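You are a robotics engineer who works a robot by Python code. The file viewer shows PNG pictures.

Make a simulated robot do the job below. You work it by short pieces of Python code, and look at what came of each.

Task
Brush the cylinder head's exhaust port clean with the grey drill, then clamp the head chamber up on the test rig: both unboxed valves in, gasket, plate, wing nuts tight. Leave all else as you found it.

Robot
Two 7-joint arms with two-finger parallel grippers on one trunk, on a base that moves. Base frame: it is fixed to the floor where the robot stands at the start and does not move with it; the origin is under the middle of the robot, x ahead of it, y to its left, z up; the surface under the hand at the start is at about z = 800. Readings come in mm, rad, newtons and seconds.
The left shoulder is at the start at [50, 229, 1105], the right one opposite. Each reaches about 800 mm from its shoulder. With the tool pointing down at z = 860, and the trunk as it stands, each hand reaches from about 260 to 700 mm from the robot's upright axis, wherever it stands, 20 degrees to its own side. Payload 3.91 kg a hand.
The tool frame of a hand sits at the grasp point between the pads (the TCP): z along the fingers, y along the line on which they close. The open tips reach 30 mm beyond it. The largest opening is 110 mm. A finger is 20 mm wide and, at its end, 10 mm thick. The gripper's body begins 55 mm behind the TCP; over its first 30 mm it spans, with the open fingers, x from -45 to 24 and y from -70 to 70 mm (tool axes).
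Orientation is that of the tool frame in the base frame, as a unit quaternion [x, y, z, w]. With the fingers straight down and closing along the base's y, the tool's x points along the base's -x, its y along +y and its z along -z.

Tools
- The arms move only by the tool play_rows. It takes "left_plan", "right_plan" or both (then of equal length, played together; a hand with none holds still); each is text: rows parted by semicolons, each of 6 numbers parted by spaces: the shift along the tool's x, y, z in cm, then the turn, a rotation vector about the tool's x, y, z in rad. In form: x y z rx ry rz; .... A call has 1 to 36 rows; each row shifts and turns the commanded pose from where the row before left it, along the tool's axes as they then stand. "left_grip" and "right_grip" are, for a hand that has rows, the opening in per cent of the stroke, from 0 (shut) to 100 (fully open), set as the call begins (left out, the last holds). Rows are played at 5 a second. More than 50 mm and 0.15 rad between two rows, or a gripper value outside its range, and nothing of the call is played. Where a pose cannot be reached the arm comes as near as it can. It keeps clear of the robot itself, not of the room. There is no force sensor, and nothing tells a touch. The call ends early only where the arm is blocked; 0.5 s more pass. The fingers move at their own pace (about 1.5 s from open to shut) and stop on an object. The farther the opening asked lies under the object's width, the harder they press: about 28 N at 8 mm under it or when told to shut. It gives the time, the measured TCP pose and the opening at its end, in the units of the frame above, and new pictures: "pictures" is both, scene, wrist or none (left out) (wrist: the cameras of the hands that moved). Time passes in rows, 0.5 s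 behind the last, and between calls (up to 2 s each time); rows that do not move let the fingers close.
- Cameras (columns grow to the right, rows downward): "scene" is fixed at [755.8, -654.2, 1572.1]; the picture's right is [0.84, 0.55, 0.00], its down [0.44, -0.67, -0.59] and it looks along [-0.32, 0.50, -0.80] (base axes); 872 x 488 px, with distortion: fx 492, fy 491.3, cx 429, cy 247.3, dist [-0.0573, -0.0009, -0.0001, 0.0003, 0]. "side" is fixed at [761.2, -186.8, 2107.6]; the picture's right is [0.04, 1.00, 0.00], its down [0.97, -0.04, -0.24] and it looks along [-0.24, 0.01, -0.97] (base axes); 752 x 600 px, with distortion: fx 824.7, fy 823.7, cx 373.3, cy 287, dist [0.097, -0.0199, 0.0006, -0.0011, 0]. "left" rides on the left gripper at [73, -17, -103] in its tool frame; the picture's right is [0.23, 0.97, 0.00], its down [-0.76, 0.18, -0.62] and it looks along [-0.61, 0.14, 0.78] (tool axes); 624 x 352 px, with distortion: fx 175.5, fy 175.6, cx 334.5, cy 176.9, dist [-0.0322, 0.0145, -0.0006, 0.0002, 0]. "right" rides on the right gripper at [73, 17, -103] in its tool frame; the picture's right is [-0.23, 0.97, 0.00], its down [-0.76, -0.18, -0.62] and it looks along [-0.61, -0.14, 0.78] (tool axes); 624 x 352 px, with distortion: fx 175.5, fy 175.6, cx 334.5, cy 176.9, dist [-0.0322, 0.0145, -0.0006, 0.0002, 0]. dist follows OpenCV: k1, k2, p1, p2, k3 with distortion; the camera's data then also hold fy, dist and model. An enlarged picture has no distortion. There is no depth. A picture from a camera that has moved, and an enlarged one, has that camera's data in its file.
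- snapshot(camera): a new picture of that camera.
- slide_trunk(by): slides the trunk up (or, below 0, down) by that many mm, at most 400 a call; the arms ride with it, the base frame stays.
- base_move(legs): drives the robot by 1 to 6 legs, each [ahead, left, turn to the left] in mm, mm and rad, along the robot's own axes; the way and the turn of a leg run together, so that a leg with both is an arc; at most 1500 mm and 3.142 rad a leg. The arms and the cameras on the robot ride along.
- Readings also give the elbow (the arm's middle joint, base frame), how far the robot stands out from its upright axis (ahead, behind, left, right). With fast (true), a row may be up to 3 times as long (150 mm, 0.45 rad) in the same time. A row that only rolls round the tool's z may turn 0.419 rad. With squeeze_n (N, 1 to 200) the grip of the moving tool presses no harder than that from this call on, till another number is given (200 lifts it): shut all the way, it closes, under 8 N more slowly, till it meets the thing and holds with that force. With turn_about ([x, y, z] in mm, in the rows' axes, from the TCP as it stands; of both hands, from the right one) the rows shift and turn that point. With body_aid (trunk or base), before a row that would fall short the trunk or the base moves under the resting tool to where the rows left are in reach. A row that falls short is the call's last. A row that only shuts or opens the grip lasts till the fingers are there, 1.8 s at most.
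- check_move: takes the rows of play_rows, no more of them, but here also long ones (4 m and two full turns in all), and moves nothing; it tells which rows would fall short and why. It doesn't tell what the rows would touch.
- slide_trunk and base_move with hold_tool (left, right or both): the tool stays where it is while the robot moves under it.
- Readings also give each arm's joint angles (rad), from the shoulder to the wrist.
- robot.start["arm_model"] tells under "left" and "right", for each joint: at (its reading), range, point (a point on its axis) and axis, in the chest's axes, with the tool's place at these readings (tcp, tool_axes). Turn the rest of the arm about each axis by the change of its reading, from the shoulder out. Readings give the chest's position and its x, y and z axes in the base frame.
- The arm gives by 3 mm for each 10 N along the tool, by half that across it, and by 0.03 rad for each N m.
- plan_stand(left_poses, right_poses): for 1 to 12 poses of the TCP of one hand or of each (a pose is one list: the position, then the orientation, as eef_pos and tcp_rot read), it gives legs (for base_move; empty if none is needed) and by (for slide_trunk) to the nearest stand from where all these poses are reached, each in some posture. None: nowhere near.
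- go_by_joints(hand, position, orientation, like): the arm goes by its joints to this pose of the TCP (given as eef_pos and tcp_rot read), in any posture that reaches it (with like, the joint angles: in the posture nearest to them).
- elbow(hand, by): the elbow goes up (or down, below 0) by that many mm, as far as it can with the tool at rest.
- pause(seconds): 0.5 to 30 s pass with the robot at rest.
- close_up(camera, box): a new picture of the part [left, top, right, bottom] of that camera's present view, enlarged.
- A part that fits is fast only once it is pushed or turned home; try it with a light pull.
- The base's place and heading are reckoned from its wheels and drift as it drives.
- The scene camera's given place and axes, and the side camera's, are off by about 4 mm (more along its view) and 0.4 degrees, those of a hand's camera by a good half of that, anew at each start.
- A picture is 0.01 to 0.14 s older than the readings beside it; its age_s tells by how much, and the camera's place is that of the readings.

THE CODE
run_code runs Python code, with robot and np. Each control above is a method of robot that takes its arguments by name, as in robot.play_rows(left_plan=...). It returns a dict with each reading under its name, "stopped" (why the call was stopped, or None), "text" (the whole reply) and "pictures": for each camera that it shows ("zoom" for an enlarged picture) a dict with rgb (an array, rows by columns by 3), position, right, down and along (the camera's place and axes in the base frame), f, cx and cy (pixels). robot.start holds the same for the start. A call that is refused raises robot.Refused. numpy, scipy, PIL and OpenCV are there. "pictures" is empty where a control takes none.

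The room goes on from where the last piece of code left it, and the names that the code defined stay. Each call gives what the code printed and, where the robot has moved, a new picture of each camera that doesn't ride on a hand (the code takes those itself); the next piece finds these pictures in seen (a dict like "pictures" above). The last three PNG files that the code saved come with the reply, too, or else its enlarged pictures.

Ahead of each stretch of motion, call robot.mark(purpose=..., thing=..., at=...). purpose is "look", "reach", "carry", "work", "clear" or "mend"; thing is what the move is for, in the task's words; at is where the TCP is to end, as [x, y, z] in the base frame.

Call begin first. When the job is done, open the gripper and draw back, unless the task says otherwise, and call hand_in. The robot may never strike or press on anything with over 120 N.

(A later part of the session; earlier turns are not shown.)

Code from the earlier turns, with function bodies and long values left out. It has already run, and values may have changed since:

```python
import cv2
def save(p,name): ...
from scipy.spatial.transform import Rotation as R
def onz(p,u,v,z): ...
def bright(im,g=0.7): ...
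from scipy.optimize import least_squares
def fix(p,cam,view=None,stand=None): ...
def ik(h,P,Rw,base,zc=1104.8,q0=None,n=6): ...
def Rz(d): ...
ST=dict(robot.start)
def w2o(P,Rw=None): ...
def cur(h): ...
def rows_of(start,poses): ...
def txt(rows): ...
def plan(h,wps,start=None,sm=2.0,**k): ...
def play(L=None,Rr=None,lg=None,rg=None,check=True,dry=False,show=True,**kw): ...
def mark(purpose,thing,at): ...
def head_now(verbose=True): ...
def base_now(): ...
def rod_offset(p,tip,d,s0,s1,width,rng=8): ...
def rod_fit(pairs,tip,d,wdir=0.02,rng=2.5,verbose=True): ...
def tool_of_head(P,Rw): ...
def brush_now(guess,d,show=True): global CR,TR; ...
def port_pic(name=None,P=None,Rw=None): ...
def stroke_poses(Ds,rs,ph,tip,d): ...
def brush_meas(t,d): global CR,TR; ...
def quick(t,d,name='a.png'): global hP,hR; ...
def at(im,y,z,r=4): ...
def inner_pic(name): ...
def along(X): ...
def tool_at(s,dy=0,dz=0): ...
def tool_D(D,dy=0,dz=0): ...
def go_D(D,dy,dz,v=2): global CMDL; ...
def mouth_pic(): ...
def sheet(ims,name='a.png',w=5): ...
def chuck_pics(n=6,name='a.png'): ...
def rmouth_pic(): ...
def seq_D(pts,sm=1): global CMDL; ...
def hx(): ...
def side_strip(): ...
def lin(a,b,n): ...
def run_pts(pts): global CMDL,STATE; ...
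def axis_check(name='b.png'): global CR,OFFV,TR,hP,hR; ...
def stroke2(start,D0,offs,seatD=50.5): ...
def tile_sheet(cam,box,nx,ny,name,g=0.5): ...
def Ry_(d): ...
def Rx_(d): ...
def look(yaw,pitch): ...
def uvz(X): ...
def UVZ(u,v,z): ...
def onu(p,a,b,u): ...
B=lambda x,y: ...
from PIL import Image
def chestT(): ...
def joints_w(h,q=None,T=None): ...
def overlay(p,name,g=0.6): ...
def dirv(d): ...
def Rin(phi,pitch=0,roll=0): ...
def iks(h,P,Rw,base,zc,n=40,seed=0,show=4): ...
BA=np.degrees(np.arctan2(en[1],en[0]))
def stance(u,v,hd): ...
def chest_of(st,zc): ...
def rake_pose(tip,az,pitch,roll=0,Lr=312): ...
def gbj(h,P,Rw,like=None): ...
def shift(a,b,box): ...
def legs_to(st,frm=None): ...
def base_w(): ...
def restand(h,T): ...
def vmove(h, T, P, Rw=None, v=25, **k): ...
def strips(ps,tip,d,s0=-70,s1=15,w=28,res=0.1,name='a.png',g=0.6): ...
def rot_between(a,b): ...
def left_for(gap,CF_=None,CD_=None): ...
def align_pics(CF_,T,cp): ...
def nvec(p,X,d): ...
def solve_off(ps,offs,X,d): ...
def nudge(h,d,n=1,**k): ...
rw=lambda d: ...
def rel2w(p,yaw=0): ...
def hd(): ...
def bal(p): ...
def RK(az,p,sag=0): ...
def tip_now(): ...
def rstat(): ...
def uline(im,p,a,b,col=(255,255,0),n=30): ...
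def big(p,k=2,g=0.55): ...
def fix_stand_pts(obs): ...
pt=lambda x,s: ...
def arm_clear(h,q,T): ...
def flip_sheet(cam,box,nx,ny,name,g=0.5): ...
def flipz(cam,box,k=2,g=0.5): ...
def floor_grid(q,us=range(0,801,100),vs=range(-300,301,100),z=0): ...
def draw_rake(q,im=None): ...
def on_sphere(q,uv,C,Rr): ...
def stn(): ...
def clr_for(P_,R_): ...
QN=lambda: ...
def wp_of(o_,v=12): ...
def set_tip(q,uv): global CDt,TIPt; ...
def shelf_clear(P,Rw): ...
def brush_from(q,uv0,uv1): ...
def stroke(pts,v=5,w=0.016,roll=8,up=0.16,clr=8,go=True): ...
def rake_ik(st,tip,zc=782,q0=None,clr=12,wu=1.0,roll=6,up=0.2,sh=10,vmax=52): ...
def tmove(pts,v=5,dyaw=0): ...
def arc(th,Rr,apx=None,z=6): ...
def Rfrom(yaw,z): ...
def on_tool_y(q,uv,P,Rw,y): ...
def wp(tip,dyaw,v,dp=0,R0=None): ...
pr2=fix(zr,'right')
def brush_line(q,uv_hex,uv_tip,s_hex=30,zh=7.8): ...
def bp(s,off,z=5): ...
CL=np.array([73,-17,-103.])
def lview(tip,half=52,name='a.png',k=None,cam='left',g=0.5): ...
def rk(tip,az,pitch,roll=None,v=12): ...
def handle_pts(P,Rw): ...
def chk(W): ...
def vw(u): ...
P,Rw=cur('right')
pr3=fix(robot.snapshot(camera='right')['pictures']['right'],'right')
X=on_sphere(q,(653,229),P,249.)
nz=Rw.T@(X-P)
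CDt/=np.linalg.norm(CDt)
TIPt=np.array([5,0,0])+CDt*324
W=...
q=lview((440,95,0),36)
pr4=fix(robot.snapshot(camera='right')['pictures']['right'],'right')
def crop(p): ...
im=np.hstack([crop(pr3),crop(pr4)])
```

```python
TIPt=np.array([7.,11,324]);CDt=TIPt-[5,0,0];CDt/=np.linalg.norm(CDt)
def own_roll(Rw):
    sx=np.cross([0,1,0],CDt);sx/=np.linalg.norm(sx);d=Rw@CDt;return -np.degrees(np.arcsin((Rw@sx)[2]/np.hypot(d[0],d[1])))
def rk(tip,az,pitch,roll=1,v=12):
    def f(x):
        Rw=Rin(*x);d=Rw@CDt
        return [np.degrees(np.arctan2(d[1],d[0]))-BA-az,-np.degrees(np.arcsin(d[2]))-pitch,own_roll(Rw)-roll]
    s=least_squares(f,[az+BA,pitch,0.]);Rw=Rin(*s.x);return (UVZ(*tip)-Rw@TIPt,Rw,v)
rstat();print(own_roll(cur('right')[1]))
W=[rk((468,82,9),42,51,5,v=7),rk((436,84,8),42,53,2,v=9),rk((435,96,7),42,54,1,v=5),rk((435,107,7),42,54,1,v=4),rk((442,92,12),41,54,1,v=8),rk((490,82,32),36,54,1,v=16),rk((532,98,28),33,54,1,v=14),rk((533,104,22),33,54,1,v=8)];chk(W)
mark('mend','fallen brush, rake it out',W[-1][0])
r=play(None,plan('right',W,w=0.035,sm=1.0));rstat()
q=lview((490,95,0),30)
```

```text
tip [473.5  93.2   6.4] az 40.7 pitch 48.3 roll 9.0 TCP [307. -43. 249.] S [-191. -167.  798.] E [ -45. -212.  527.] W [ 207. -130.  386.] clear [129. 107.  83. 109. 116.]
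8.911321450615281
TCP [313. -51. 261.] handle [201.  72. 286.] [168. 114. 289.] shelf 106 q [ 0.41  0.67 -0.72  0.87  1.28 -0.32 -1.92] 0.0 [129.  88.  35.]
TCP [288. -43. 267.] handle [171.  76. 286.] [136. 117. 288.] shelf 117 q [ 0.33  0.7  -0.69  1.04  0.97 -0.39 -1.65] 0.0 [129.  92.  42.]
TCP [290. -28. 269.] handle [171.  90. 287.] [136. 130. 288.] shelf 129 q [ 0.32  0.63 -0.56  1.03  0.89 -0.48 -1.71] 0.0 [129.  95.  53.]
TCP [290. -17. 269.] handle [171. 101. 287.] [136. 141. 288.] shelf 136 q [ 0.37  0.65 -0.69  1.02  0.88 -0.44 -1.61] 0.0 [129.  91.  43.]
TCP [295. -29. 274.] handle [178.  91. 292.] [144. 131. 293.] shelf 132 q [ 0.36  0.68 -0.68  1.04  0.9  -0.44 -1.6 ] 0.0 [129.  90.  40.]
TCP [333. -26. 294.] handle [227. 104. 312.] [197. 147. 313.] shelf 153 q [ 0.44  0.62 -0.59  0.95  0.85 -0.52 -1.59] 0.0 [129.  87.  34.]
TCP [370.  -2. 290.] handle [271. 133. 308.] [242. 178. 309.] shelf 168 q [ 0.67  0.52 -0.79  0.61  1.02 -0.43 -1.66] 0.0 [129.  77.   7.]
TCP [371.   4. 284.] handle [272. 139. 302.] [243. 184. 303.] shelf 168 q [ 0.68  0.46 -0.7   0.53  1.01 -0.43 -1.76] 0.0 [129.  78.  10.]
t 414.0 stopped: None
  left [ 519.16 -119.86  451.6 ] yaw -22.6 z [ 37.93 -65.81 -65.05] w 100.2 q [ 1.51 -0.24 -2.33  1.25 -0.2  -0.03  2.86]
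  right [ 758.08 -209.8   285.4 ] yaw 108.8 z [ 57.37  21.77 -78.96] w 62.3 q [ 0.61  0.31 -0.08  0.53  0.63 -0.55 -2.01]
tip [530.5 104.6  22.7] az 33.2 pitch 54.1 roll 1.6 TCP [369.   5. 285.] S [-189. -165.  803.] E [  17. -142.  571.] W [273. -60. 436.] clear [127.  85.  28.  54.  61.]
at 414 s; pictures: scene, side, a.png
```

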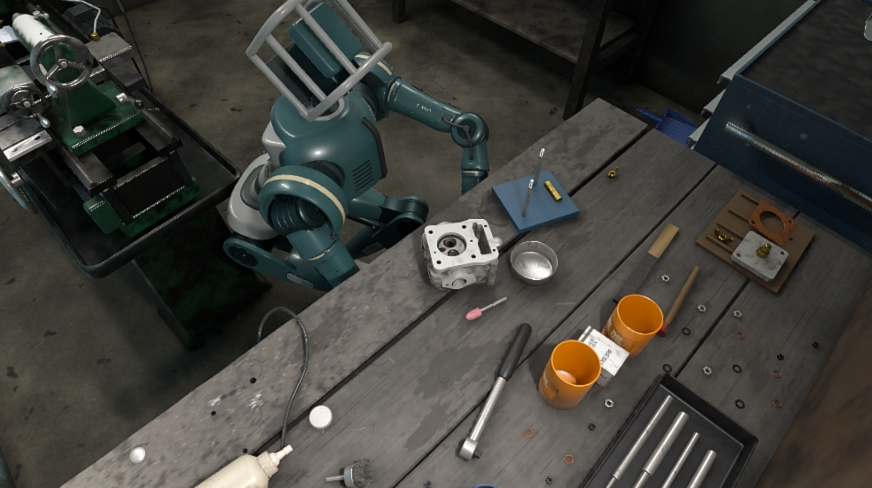

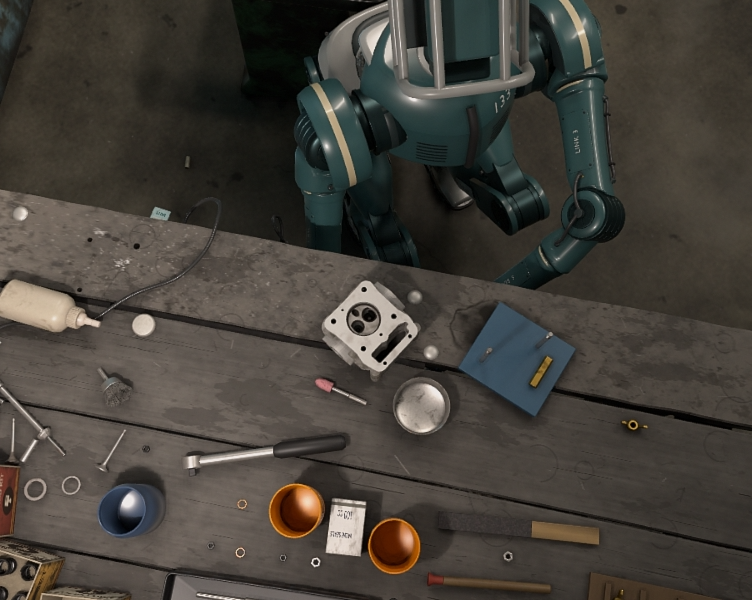

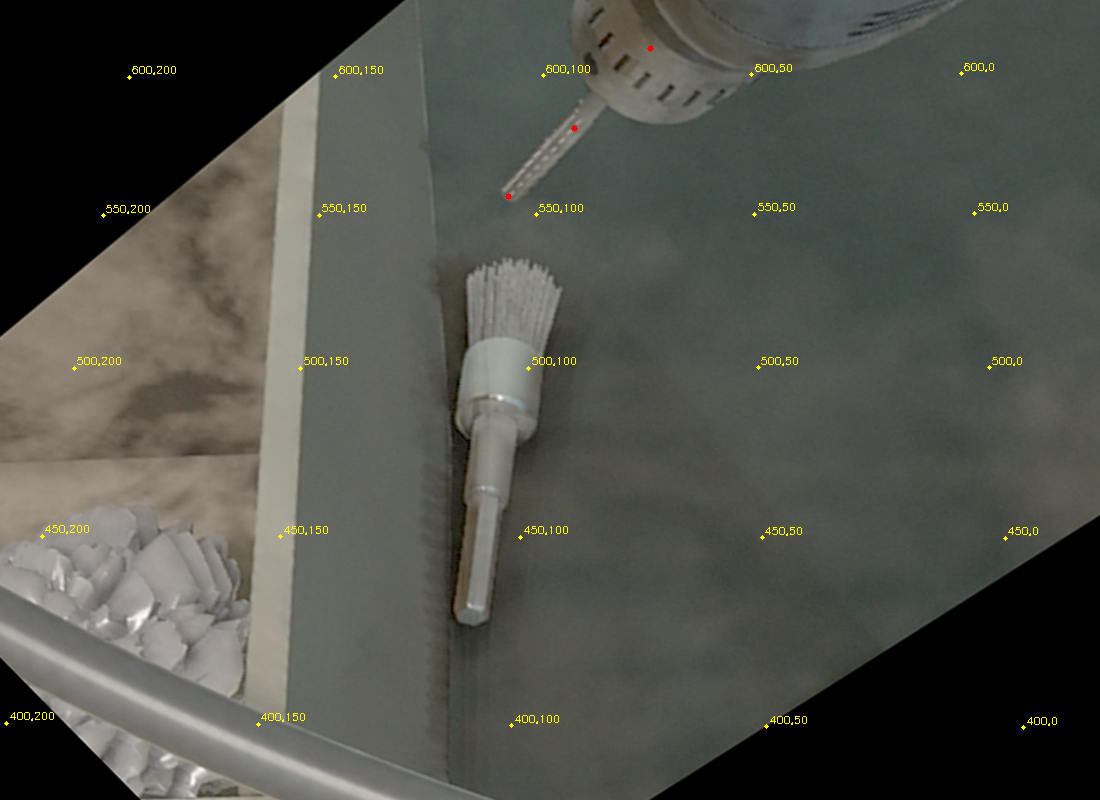

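```python
set_tip(q,(510,195));pr5=fix(robot.snapshot(camera='right')['pictures']['right'],'right')
W=[rk((527,109,9),33,54,1,v=6),rk((500,109,9),35,54,1,v=6),rk((470,108.5,9),39,54,1,v=9),rk((420,107,9),44,54,1,v=12)];chk(W)
mark('mend','fallen brush, rake it out',W[-1][0])
r=play(None,plan('right',W,w=0.035,sm=1.0));rstat()
q=lview((390,95,0),36)
qr=lview((390,100,0),60,'c.png',cam='right')
```

```text
tip [530.71 104.32  23.02] in tool [  7.29  10.79 323.74]
TCP [365.  10. 271.] handle [266. 144. 289.] [238. 189. 290.] shelf 163 q [ 0.7   0.41 -0.74  0.41  1.14 -0.36 -1.89] 0.0 [127.  76.   6.]
TCP [341.   4. 271.] handle [238. 135. 289.] [208. 179. 290.] shelf 158 q [ 0.58  0.51 -0.77  0.68  0.95 -0.39 -1.63] 0.0 [127.  80.  19.]
TCP [319.  -7. 271.] handle [207. 116. 289.] [174. 158. 290.] shelf 146 q [ 0.43  0.53 -0.55  0.85  0.88 -0.47 -1.76] 0.0 [127.  88.  41.]
TCP [280. -22. 271.] handle [157.  92. 289.] [121. 131. 290.] shelf 133 q [ 0.33  0.67 -0.67  1.06  0.92 -0.43 -1.66] 0.0 [127.  90.  42.]
t 418.3 stopped: None
  left [ 519.16 -119.76  451.8 ] yaw -22.6 z [ 37.93 -65.81 -65.05] w 100.2 q [ 1.51 -0.24 -2.33  1.25 -0.2  -0.03  2.86]
  right [ 666.7  -215.73  269.1 ] yaw 120.1 z [ 52.83  31.86 -78.7 ] w 62.3 q [ 0.21  0.4  -0.09  1.05  0.74 -0.65 -2.05]
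tip [423.5 106.2   7.6] az 43.4 pitch 53.8 roll 0.8 TCP [281. -21. 269.] S [-189. -165.  803.] E [ -58. -220.  527.] W [ 197. -103.  420.] clear [127. 109.  90. 114. 121.]
at 418 s; pictures: scene, side, a.png, c.png
```

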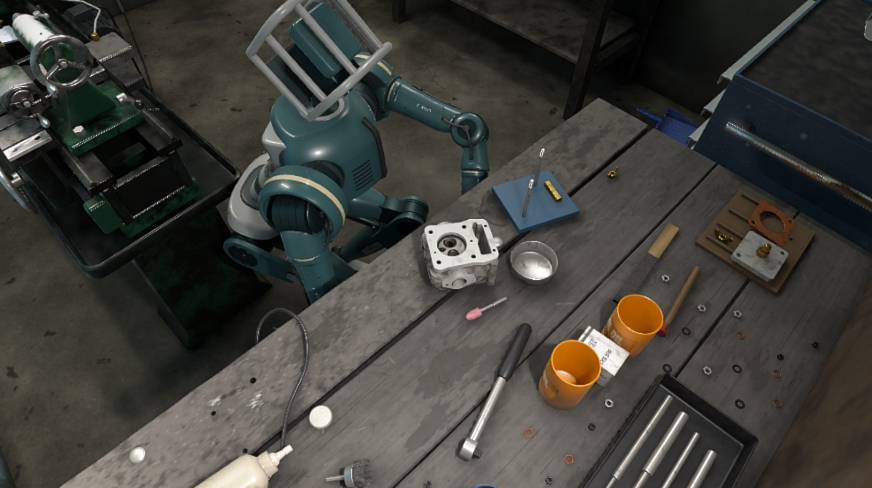

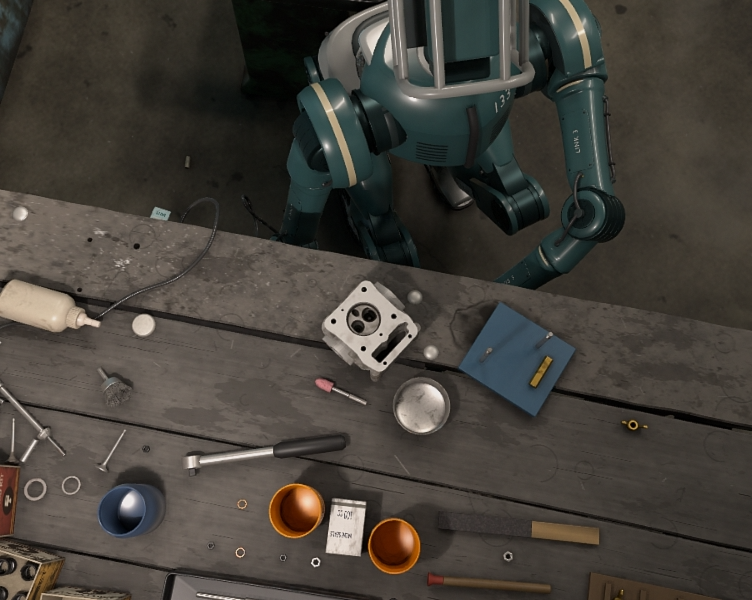

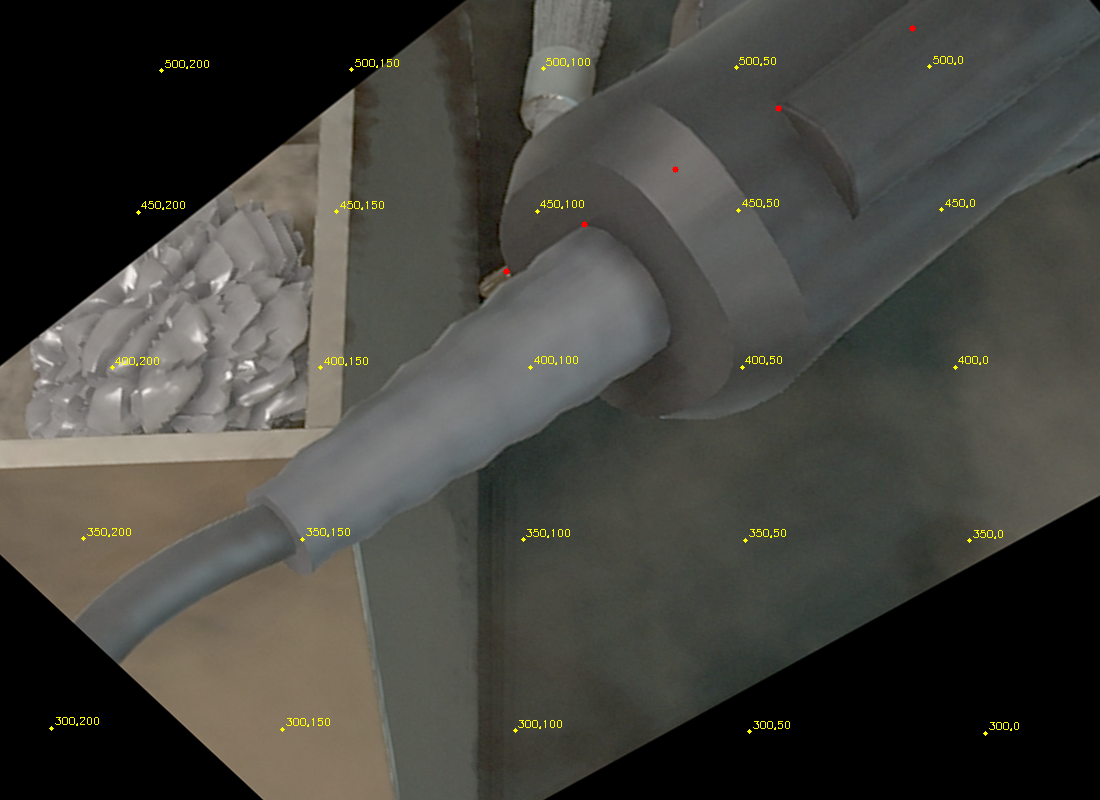

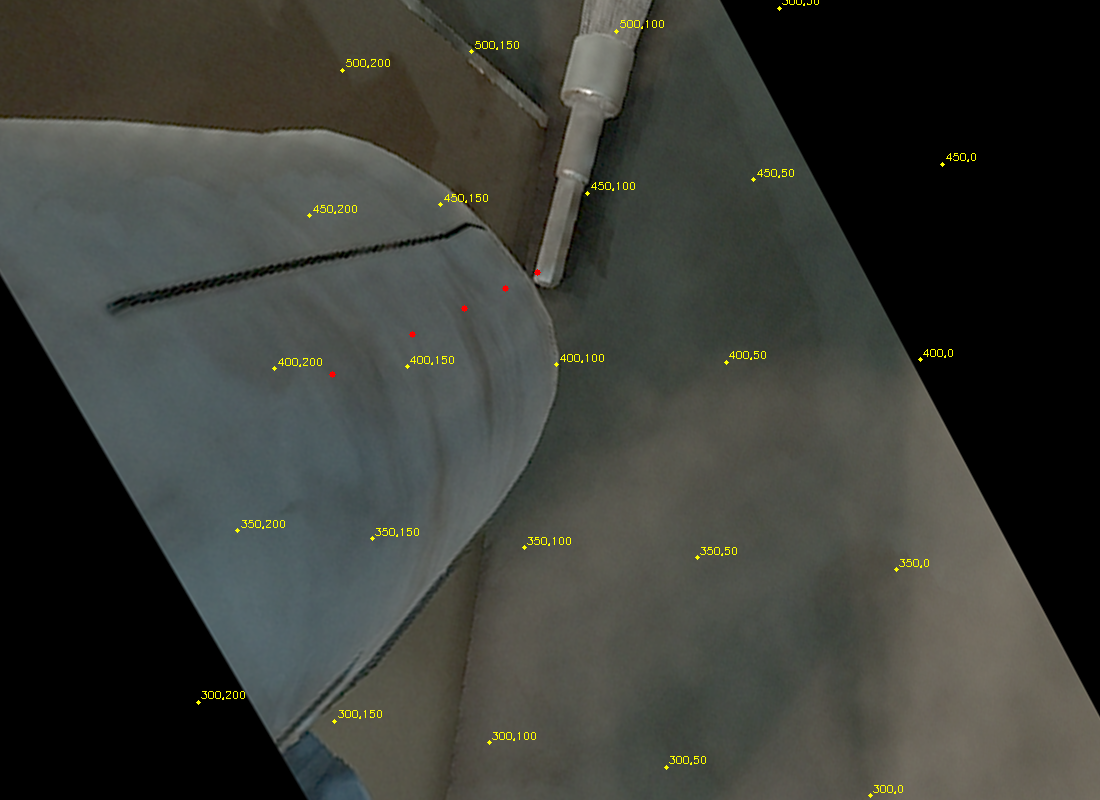

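```python
set_tip(q,(488,285))
a=uvz(onz(qr,547,281,7));b=uvz(onz(qr,590,103,8.5));print(a,b,np.degrees(np.arctan2(*(b-a)[[1,0]])),'left cam cup back',uvz(onz(q,551,113,8.5)))
APX=np.array([213.,129.])
W=[rk((447,109.5,7),41,56,0,v=8)]+[rk(arc(th,236,z=6.5),az,p,0,v=v) for th,az,p,v in[(-9,38,57,4),(-13,34,58,6),(-20,28,59,9),(-30,19,60,11),(-42,9,60,13),(-54,0,60,13)]];chk(W)
PL,RL=cur('left');print(uvz(PL))
Pn=UVZ(70,170,480);Rn=Rz(-8)@RL
print(ik('left',*w2o(Pn,Rn),base_now()[0],base_now()[1],np.array(ST['left_joint angles'])),uvz(Pn+Rn@CL))
c=Pn+Rn@CL;al=Rn@np.array([-0.61,0.14,0.78]);rt=Rn@np.array([0.23,0.97,0]);dn=Rn@np.array([-0.76,0.18,-0.62])
print([(int(334+175*(x@rt)/(x@al)),int(177+175*(x@dn)/(x@al))) for x in[UVZ(*t)-c for t in[(450,0,0),(330,-100,0),(200,-130,0),(60,-80,0)]]])
```

```text
tip [419.24 110.42   7.41] in tool [  1.32  11.1  323.81]
[421.18 102.99   7.  ] [472.77  98.55   8.5 ] -4.920923562953956 left cam cup back [475.42  96.87   8.5 ]
TCP [307.  -6. 276.] handle [189. 113. 292.] [154. 153. 292.] shelf 152 q [ 0.4   0.55 -0.55  0.94  0.8  -0.54 -1.7 ] 0.0 [127.  90.  44.]
TCP [304. -13. 278.] handle [193. 112. 295.] [160. 154. 295.] shelf 152 q [ 0.38  0.57 -0.56  0.99  0.72 -0.57 -1.55] 0.0 [127.  90.  44.]
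TCP [298. -16. 281.] handle [196. 117. 298.] [166. 161. 298.] shelf 156 q [ 0.36  0.59 -0.57  1.06  0.61 -0.61 -1.37] 0.0 [127.  91.  46.]
TCP [285. -26. 284.] handle [198. 117. 301.] [173. 164. 301.] shelf 146 q [ 0.28  0.57 -0.46  1.16  0.45 -0.7  -1.21] 0.0 [127.  97.  61.]
TCP [263. -37. 287.] handle [199. 118. 304.] [181. 168. 304.] shelf 129 q [ 0.21  0.59 -0.48  1.29  0.3  -0.81 -0.91] 0.0 [127. 100.  69.]
TCP [228. -49. 287.] handle [192. 114. 304.] [183. 166. 304.] shelf 109 q [ 0.08  0.54 -0.39  1.43  0.11 -0.94 -0.68] 0.0 [127. 111.  94.]
TCP [190. -57. 287.] handle [180. 110. 304.] [180. 163. 304.] shelf 91 q [-0.03  0.46 -0.31  1.55 -0.05 -1.06 -0.54] 0.0 [127. 122. 120.]
[115.78  39.07 451.8 ]
(array([ 1.61,  0.14, -2.32,  1.47,  0.17,  0.22,  2.22]), 0.001034708670483126, array([293.3 , 317.08, 802.58])) [-42.16 214.4  520.92]
[(390, 107), (374, 64), (373, 12), (406, -72)]
at 418 s; pictures: none, as the robot has not moved
```

```python
def cam_cov(Pn,Rn,ts):
    c=Pn+Rn@CL;al=Rn@np.array([-0.61,0.14,0.78]);rt=Rn@np.array([0.23,0.97,0]);dn=Rn@np.array([-0.76,0.18,-0.62])
    return uvz(c).round(),[(int(334+175*(x@rt)/(x@al)),int(177+175*(x@dn)/(x@al))) for x in[UVZ(*t)-c for t in ts]]
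ts=[(450,0,0),(330,-100,0),(200,-130,0),(60,-80,0)]
for dp,ro in[(0,0),(20,0),(20,-30),(30,-30),(25,-45)]:
    z=RL[:,2];axp=np.cross([0,0,1],z);axp/=np.linalg.norm(axp)
    Rn=R.from_rotvec(axp*np.radians(dp)).as_matrix()@RL@R.from_rotvec([0,0,np.radians(ro)]).as_matrix();Pn=UVZ(25,150,440)
    print(dp,ro,ik('left',*w2o(Pn,Rn),base_now()[0],base_now()[1],np.array(ST['left_joint angles']))[0],cam_cov(Pn,Rn,ts))
```

```text
0 0 [ 1.04  0.41 -1.7   1.66  1.13 -0.44  0.75] (array([-92., 178., 481.]), [(375, 112), (362, 70), (363, 20), (400, -54)])
20 0 [ 1.13  0.28 -1.68  1.62  1.12 -0.87  0.87] (array([-79., 164., 513.]), [(328, 135), (310, 100), (305, 58), (327, 3)])
20 -30 [ 1.17  0.27 -1.73  1.62  1.15 -0.82  1.42] (array([-62., 134., 531.]), [(298, 125), (297, 83), (312, 42), (356, 9)])
30 -30 [ 1.43  0.11 -2.01  1.56  1.38 -0.78  1.52] (array([-51., 122., 538.]), [(272, 127), (266, 83), (278, 40), (322, 7)])
25 -45 [ 1.35  0.19 -1.93  1.59  1.28 -0.77  1.77] (array([-42., 117., 543.]), [(271, 112), (277, 66), (302, 29), (353, 12)])
at 418 s; pictures: none, as the robot has not moved
```

```python
z=RL[:,2];axp=np.cross([0,0,1],z);axp/=np.linalg.norm(axp)
Rn=R.from_rotvec(axp*np.radians(22)).as_matrix()@RL;Pn=UVZ(30,135,445)
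print(cam_cov(Pn,Rn,ts))
mark('mend','fallen brush, rake it out',W[-1][0])
r=play(plan('left',[(Pn,Rn,18)],w=0.06),plan('right',W,w=0.05,sm=1.0));rstat()
q=lview((330,-80,0),70)
```

```text
(array([-72., 147., 521.]), [(328, 138), (310, 103), (305, 61), (327, 7)])
t 425.8 stopped: None
  left [455.65  -5.28 444.7 ] yaw -13.5 z [ 23.05 -40.21 -88.61] w 100.2 q [ 1.21  0.21 -1.76  1.59  1.17 -0.85  0.95]
  right [ 569.95 -229.78  289.7 ] yaw 76.4 z [ 50.57 -11.09 -85.56] w 62.3 q [-0.07  0.28 -0.09  1.55 -0.1  -1.04 -0.78]
tip [348.  -56.4   6.9] az 2.0 pitch 60.8 roll 1.1 TCP [190. -57. 290.] S [-190. -165.  804.] E [-145. -236.  505.] W [ 92. -58. 451.] clear [128. 134. 144. 181. 158.]
at 426 s; pictures: scene, side, a.png
```

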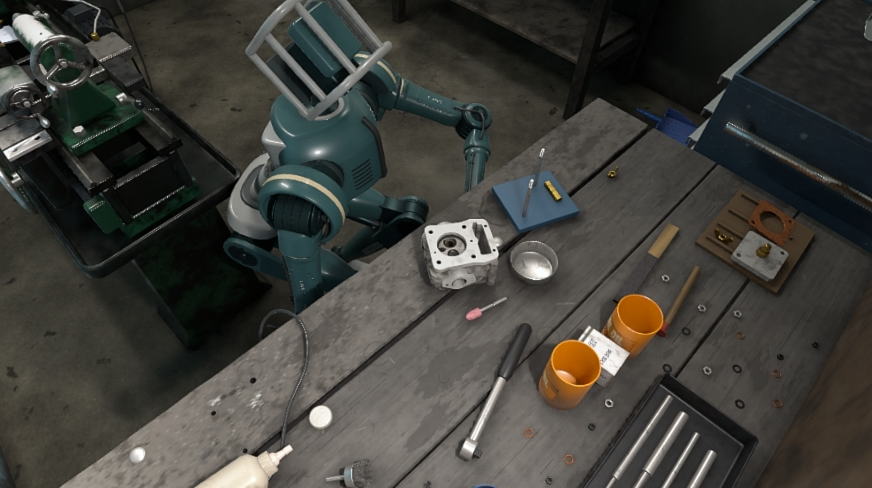

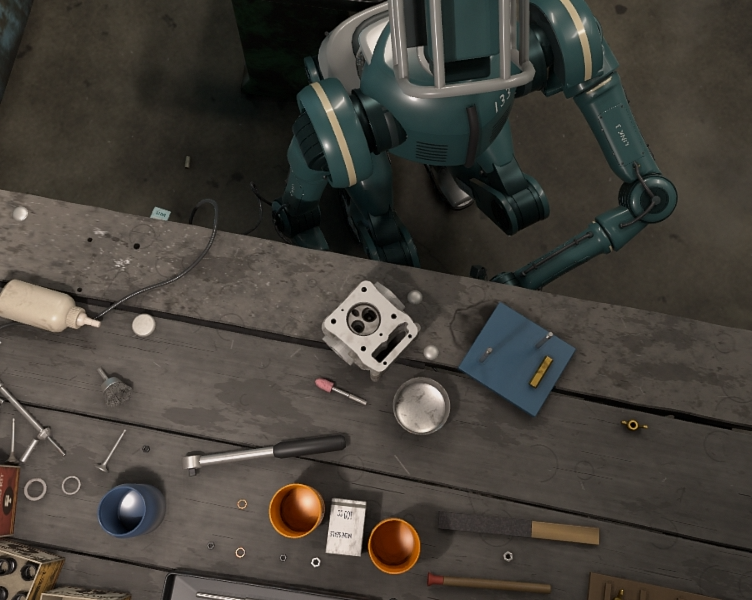

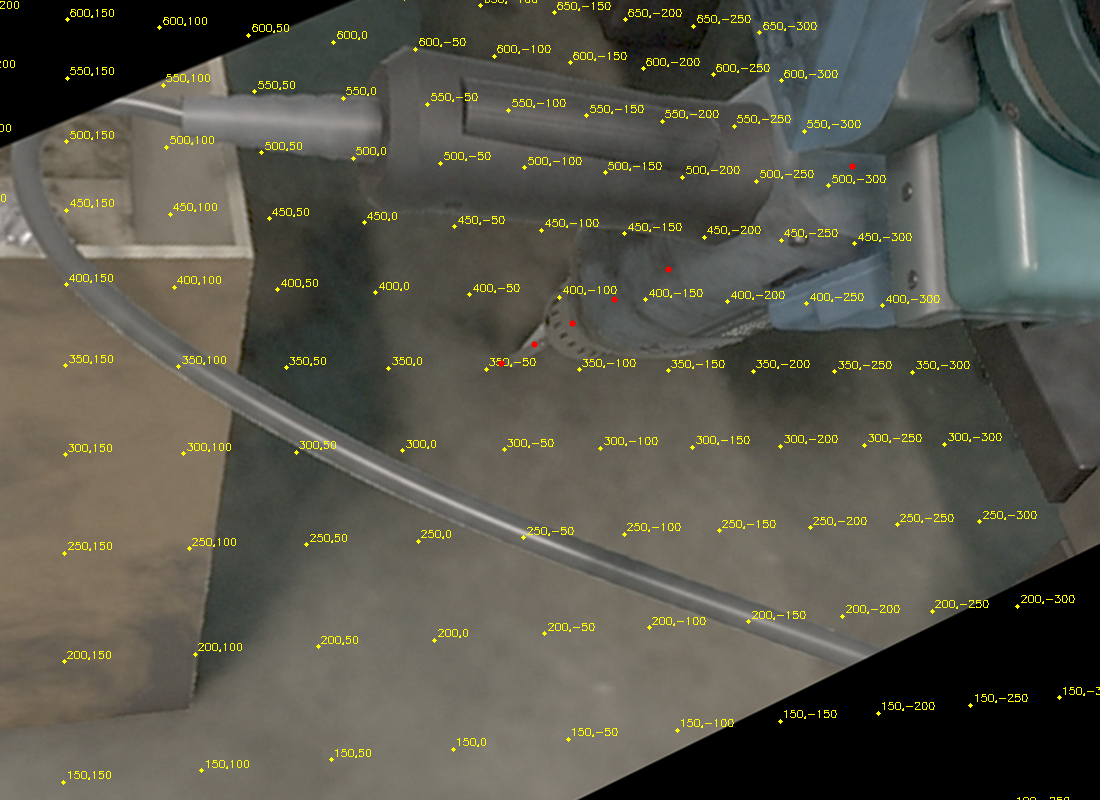

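```python
qr=lview((440,-60,0),110,'c.png',cam='right')
save(big(fix(robot.snapshot(camera='right')['pictures']['right'],'right'),2,0.5),'b.png')
```

```text
at 426 s; pictures: c.png, b.png
```

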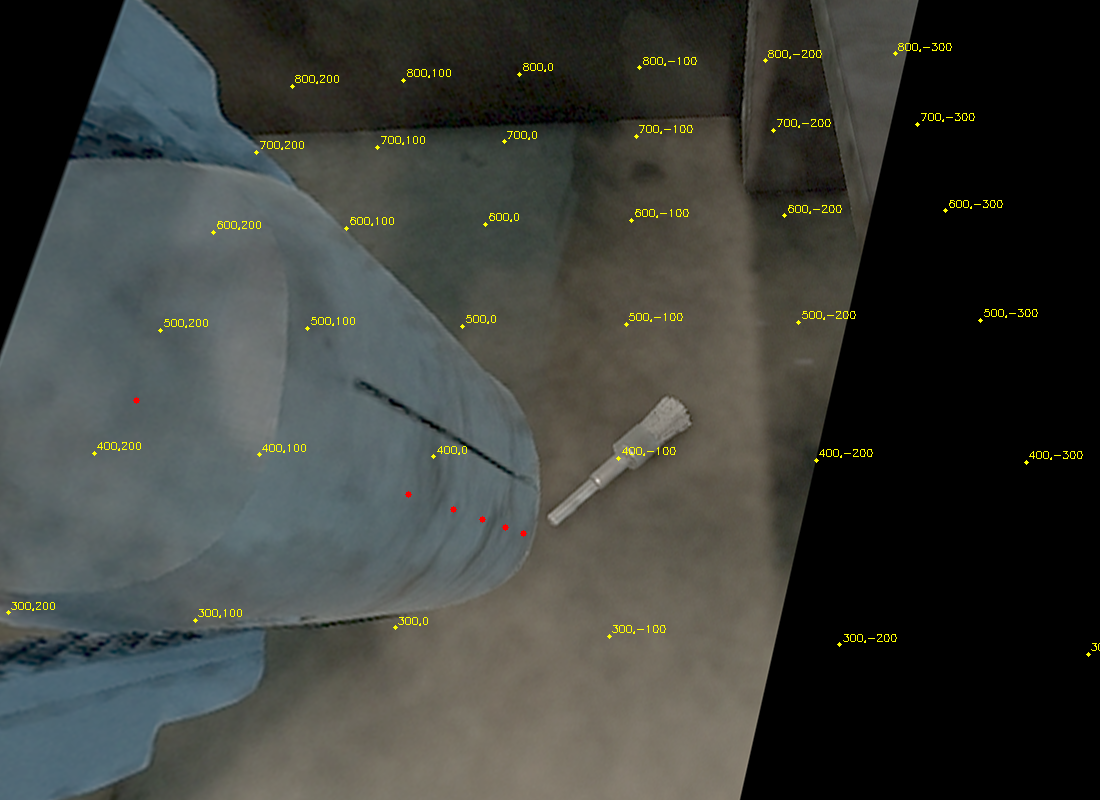

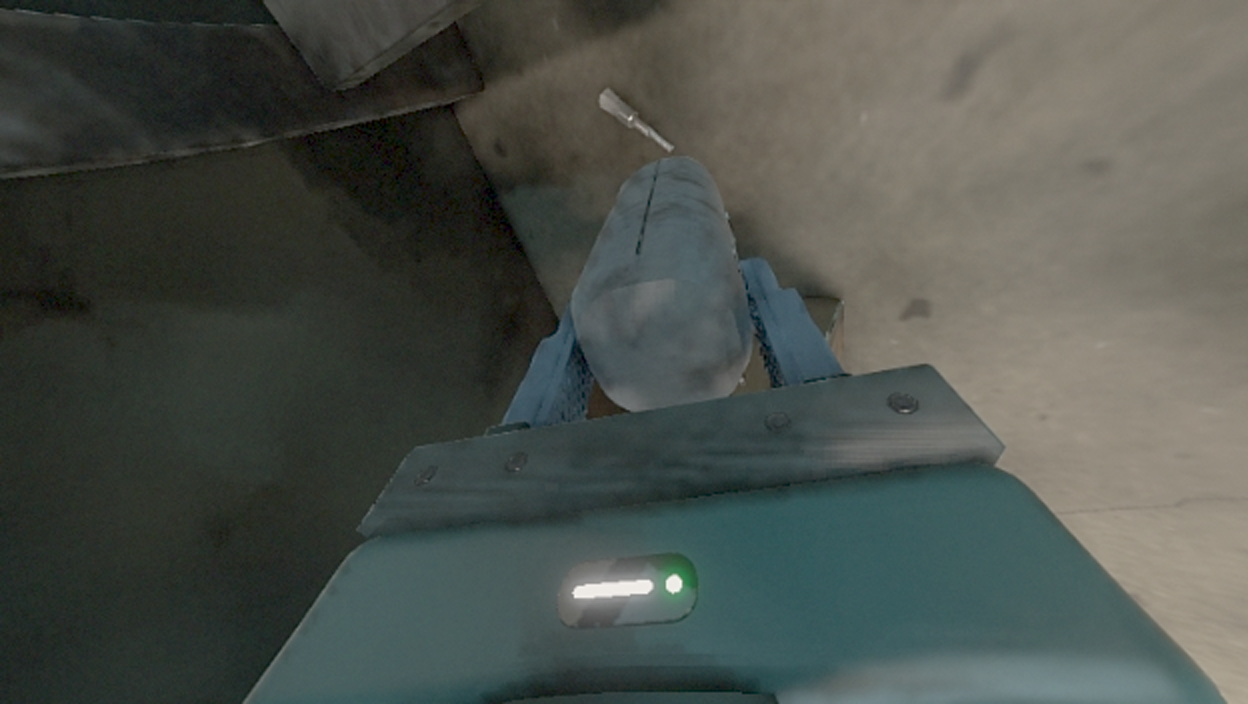

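```python
qr=lview((385,-95,0),36,'c.png',cam='right')
q=lview((350,-62,0),20)
```

```text
at 426 s; pictures: c.png, a.png
```

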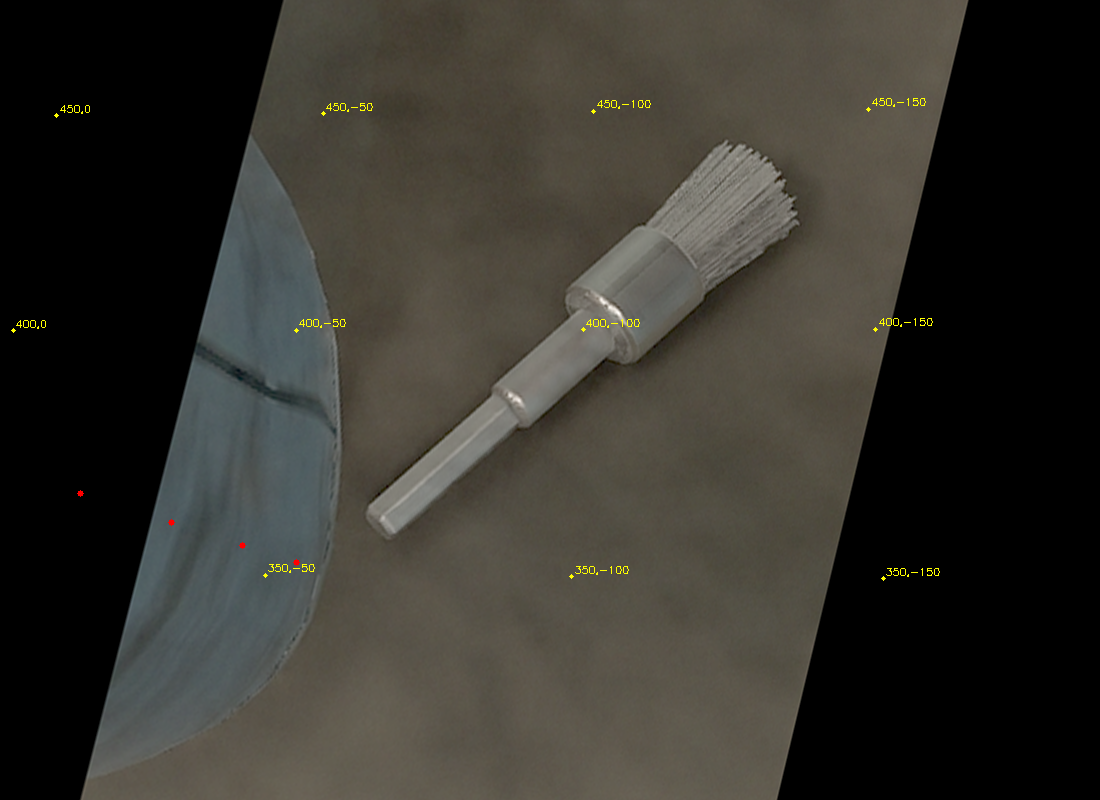

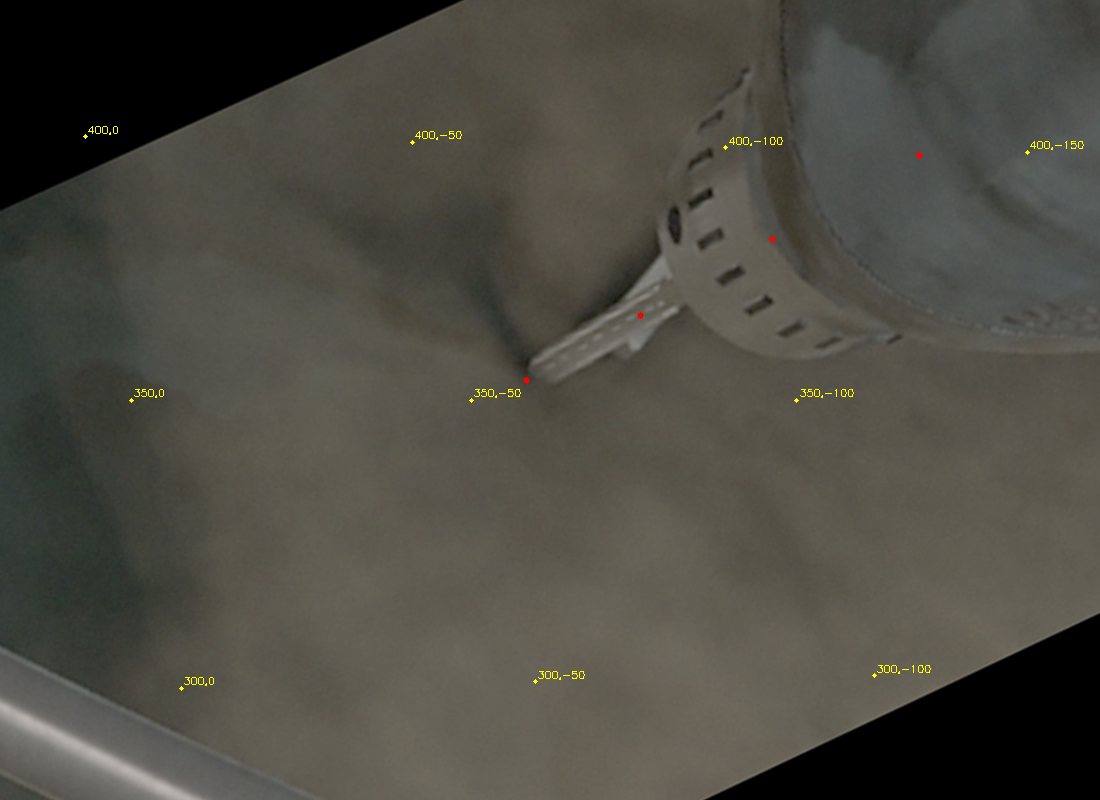

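```python
e,d=brush_line(qr,(511,408),(762,182));print(uvz(onz(qr,382,523,7)),'left',uvz(onz(q,625,347,7)))
set_tip(q,(541,372))
e=np.array([355.5,-70.5]);l=np.array([-d[1],d[0]])
def bl(s,y,z=6.5): return (*(e+s*d+y*l),z)
S0=bl(55,-31);S2=bl(-8,28);S1=tuple((np.array(S0)+S2)/2);print(S0,S2)
W=[rk((340,-76,18),-1,60,0,v=10),rk((356,-112,18),-5,60,0,v=14),rk((*S0[:2],12),-7,60,0,v=10),rk(S0,-7,60,0,v=6)]
F=[rk(S1,0,60,0),rk(S2,7,60,0)];chk(W+F)
mark('mend','fallen brush, rake it out',F[-1][0])
rows=plan('right',W,w=0.05,sm=1.0)+[np.zeros(6)]*2+rows_of(W[-1][:2],[f_[:2] for f_ in F])
r=play(None,rows+[np.zeros(6)]*4);rstat()
qr=lview((420,-70,0),70,'c.png',cam='right')
```

```text
hex/neck [377.8 -89.3   7.8] tip [ 424.3 -130.8   10. ] L 62.3 th -41.7 end [355.4 -69.4] apex [199.  70.]
[355.62 -69.57   7.  ] left [354.22 -72.53   7.  ]
tip [349.08 -58.65   7.51] in tool [  3.57   9.84 323.83]
(np.float64(375.975742958242), np.float64(-130.22222325322463), 6.5) (np.float64(368.1389464761128), np.float64(-44.26534673425328), 6.5)
TCP [178. -68. 299.] handle [171.  99. 316.] [172. 152. 316.] shelf 81 q [-0.06  0.55 -0.36  1.63 -0.02 -1.09 -0.45] 0.0 [128. 120. 114.]
TCP [195. -93. 299.] handle [200.  74. 316.] [204. 127. 316.] shelf 53 q [-0.07  0.55 -0.29  1.6   0.   -1.08 -0.46] 0.0 [128. 120. 114.]
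TCP [ 216. -106.  293.] handle [226.  61. 310.] [233. 114. 310.] shelf 37 q [-0.01  0.61 -0.35  1.51  0.06 -1.05 -0.39] 0.0 [128. 113.  98.]
TCP [ 216. -106.  287.] handle [226.  61. 304.] [233. 114. 304.] shelf 36 q [-0.03  0.54 -0.27  1.49  0.02 -1.03 -0.47] 0.0 [128. 118. 110.]
TCP [210. -82. 287.] handle [200.  85. 304.] [200. 138. 304.] shelf 66 q [ 0.    0.59 -0.38  1.5   0.06 -1.   -0.49] 0.0 [128. 114.  99.]
TCP [207. -59. 287.] handle [176. 105. 304.] [170. 158. 304.] shelf 97 q [ 0.03  0.59 -0.43  1.5   0.09 -0.96 -0.57] 0.0 [128. 112.  95.]
t 430.6 stopped: None
  left [455.55  -5.38 444.7 ] yaw -13.5 z [ 23.05 -40.21 -88.61] w 100.2 q [ 1.21  0.21 -1.76  1.59  1.17 -0.85  0.95]
  right [ 585.28 -237.02  286.4 ] yaw 84.7 z [ 52.97  -6.85 -84.54] w 62.3 q [-0.04  0.35 -0.13  1.5  -0.02 -0.96 -0.87]
tip [370.8 -48.4   7.4] az 5.9 pitch 59.5 roll -1.8 TCP [206. -60. 286.] S [-190. -165.  804.] E [-126. -248.  512.] W [106. -68. 446.] clear [128. 128. 133. 164. 152.]
at 431 s; pictures: scene, side, c.png
```

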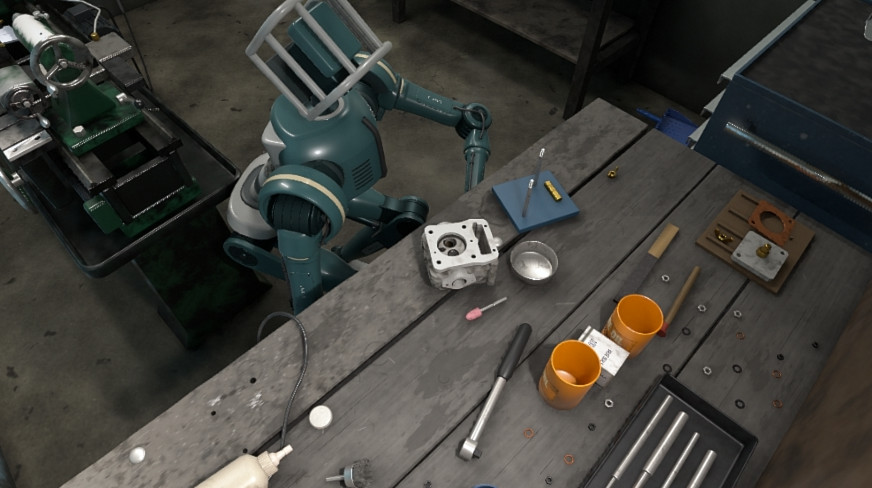

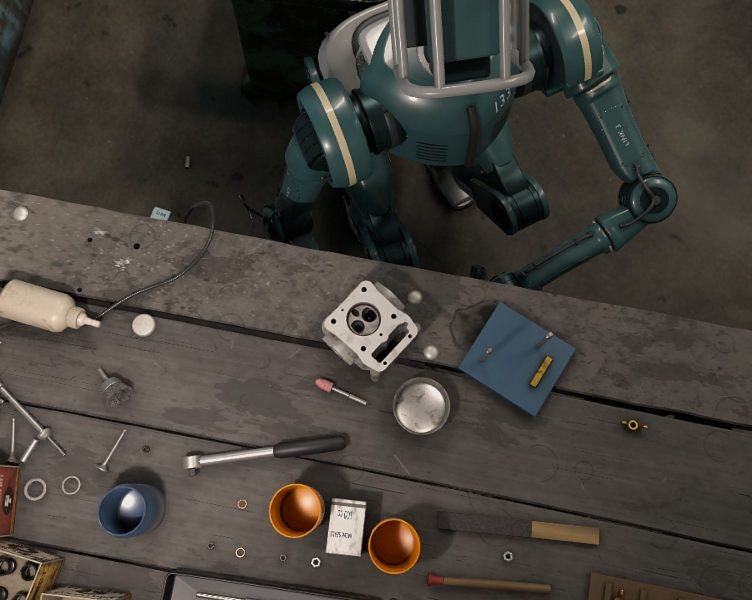

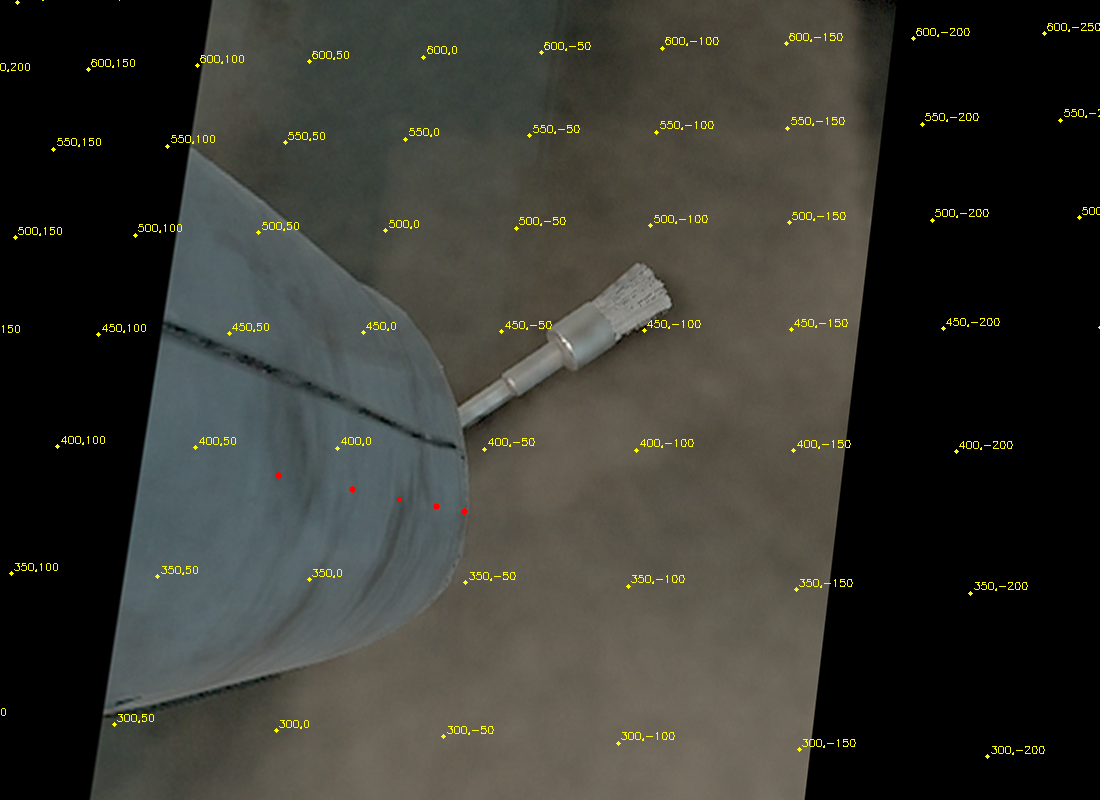

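```python
e,d=brush_line(qr,(510,386),(656,282));APX=e-210*d;th0=np.degrees(np.arctan2(d[1],d[0]));l=np.array([-d[1],d[0]])
W=[rk((400,-45,30),3,63,-1,v=12),rk((*bl(63,20)[:2],30),-3,68,-3,v=14),rk(bl(63,19,8),-4,68,-3,v=8)]
W+=[rk(arc(th,274,z=8),az,68,-3,v=v) for th,az,v in[(th0+1,-5,5),(th0-3,-7,7),(-62,-13,11),(-74,-21,15),(-86,-29,19),(-97,-35,22),(-108,-40,24)]];chk(W)
PL,RL=cur('left');Pn=UVZ(-30,235,450);Rn=RL
print(ik('left',*w2o(Pn,Rn),base_now()[0],base_now()[1],np.array(ST['left_joint angles'])))
rows=plan('right',W,w=0.075,sm=1.0);print(len(rows));Lr=plan('left',[(Pn,Rn,18)],w=0.06)
print(robot.check_move(left_plan=txt((Lr+[np.zeros(6)]*40)[:min(36,len(rows))]),right_plan=txt(rows[:36]))['text'])
```

```text
hex/neck [420.  -57.5   7.8] tip [ 463.3 -104.2   10. ] L 63.7 th -47.2 end [399.6 -35.5] apex [257. 119.]
TCP [253. -48. 319.] handle [232. 118. 335.] [229. 171. 335.] shelf 109 q [ 0.18  0.54 -0.35  1.42  0.19 -1.09 -0.71] 0.0 [128. 105.  80.]
TCP [336. -57. 330.] handle [329. 111. 346.] [329. 164. 345.] shelf 99 q [ 0.59  0.65 -0.72  1.02  0.55 -1.01 -0.71] 0.0 [128.  77.   1.]
TCP [335. -55. 308.] handle [331. 112. 324.] [333. 165. 323.] shelf 92 q [ 0.58  0.59 -0.69  0.92  0.5  -0.96 -0.72] 0.0 [128.  79.  10.]
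TCP [326. -64. 308.] handle [325. 104. 324.] [327. 157. 323.] shelf 83 q [ 0.53  0.61 -0.65  0.99  0.47 -0.99 -0.69] 0.0 [128.  81.  16.]
TCP [312. -72. 308.] handle [317.  95. 324.] [321. 148. 323.] shelf 73 q [ 0.45  0.61 -0.56  1.08  0.41 -1.04 -0.66] 0.0 [128.  85.  28.]
TCP [268. -91. 308.] handle [290.  75. 324.] [300. 127. 323.] shelf 51 q [ 0.23  0.57 -0.34  1.3   0.26 -1.17 -0.57] 0.0 [128. 100.  67.]
TCP [221. -97. 308.] handle [266.  65. 324.] [282. 115. 323.] shelf 42 q [ 0.08  0.5  -0.23  1.48  0.12 -1.29 -0.44] 0.0 [128. 113.  99.]
TCP [172. -91. 308.] handle [239.  62. 324.] [263. 109. 323.] shelf 41 q [ 0.01  0.52 -0.32  1.61  0.08 -1.4  -0.17] 0.0 [128. 116. 107.]
TCP [127. -80. 308.] handle [210.  66. 324.] [238. 111. 323.] shelf 48 q [-0.06  0.46 -0.35  1.71 -0.   -1.5  -0.03] 0.0 [128. 124. 124.]
TCP [ 82. -60. 308.] handle [177.  78. 324.] [210. 120. 323.] shelf 63 q [-0.12  0.33 -0.33  1.77 -0.15 -1.59  0.03] 0.0 [128. 135. 146.]
(array([ 0.88,  0.56, -1.33,  1.82,  1.09, -1.09,  0.63]), 9.213892428838425e-05, array([162.45, 393.42, 633.02]))
34
every row is in reach
at 431 s; pictures: scene, side
```

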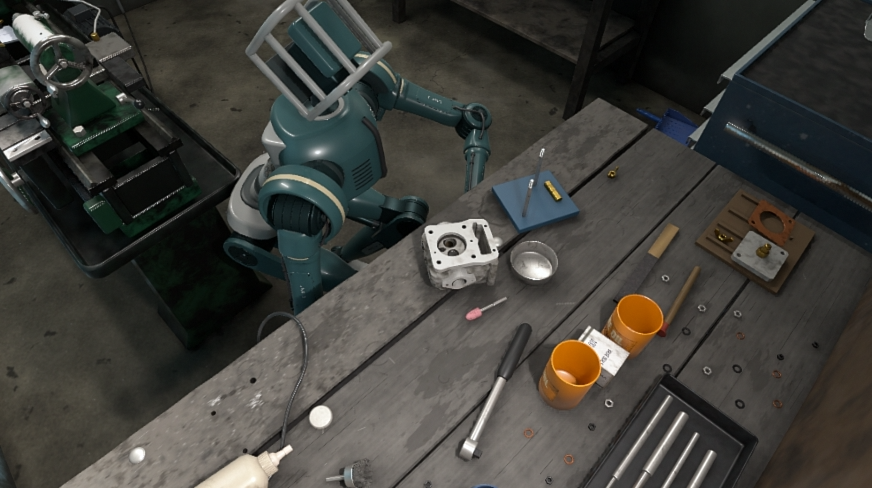

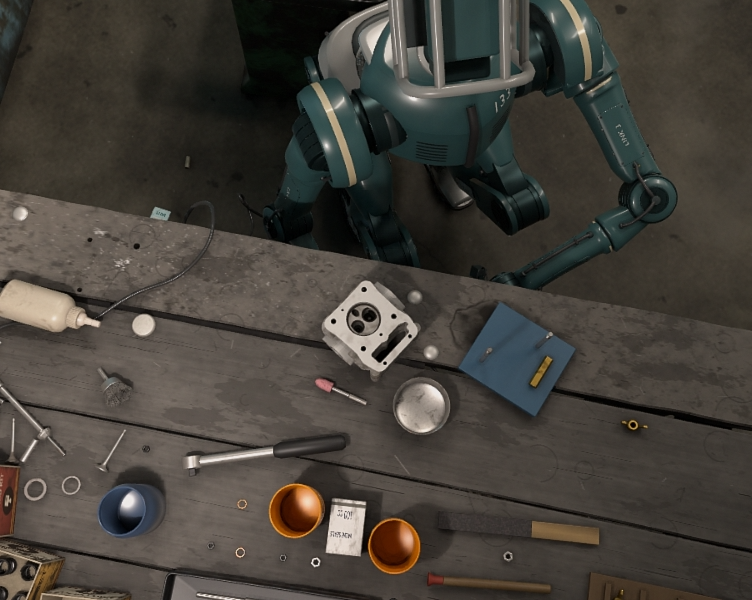

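```python
q=lview((380,-50,0),24)
```

```text
at 431 s; pictures: a.png
```

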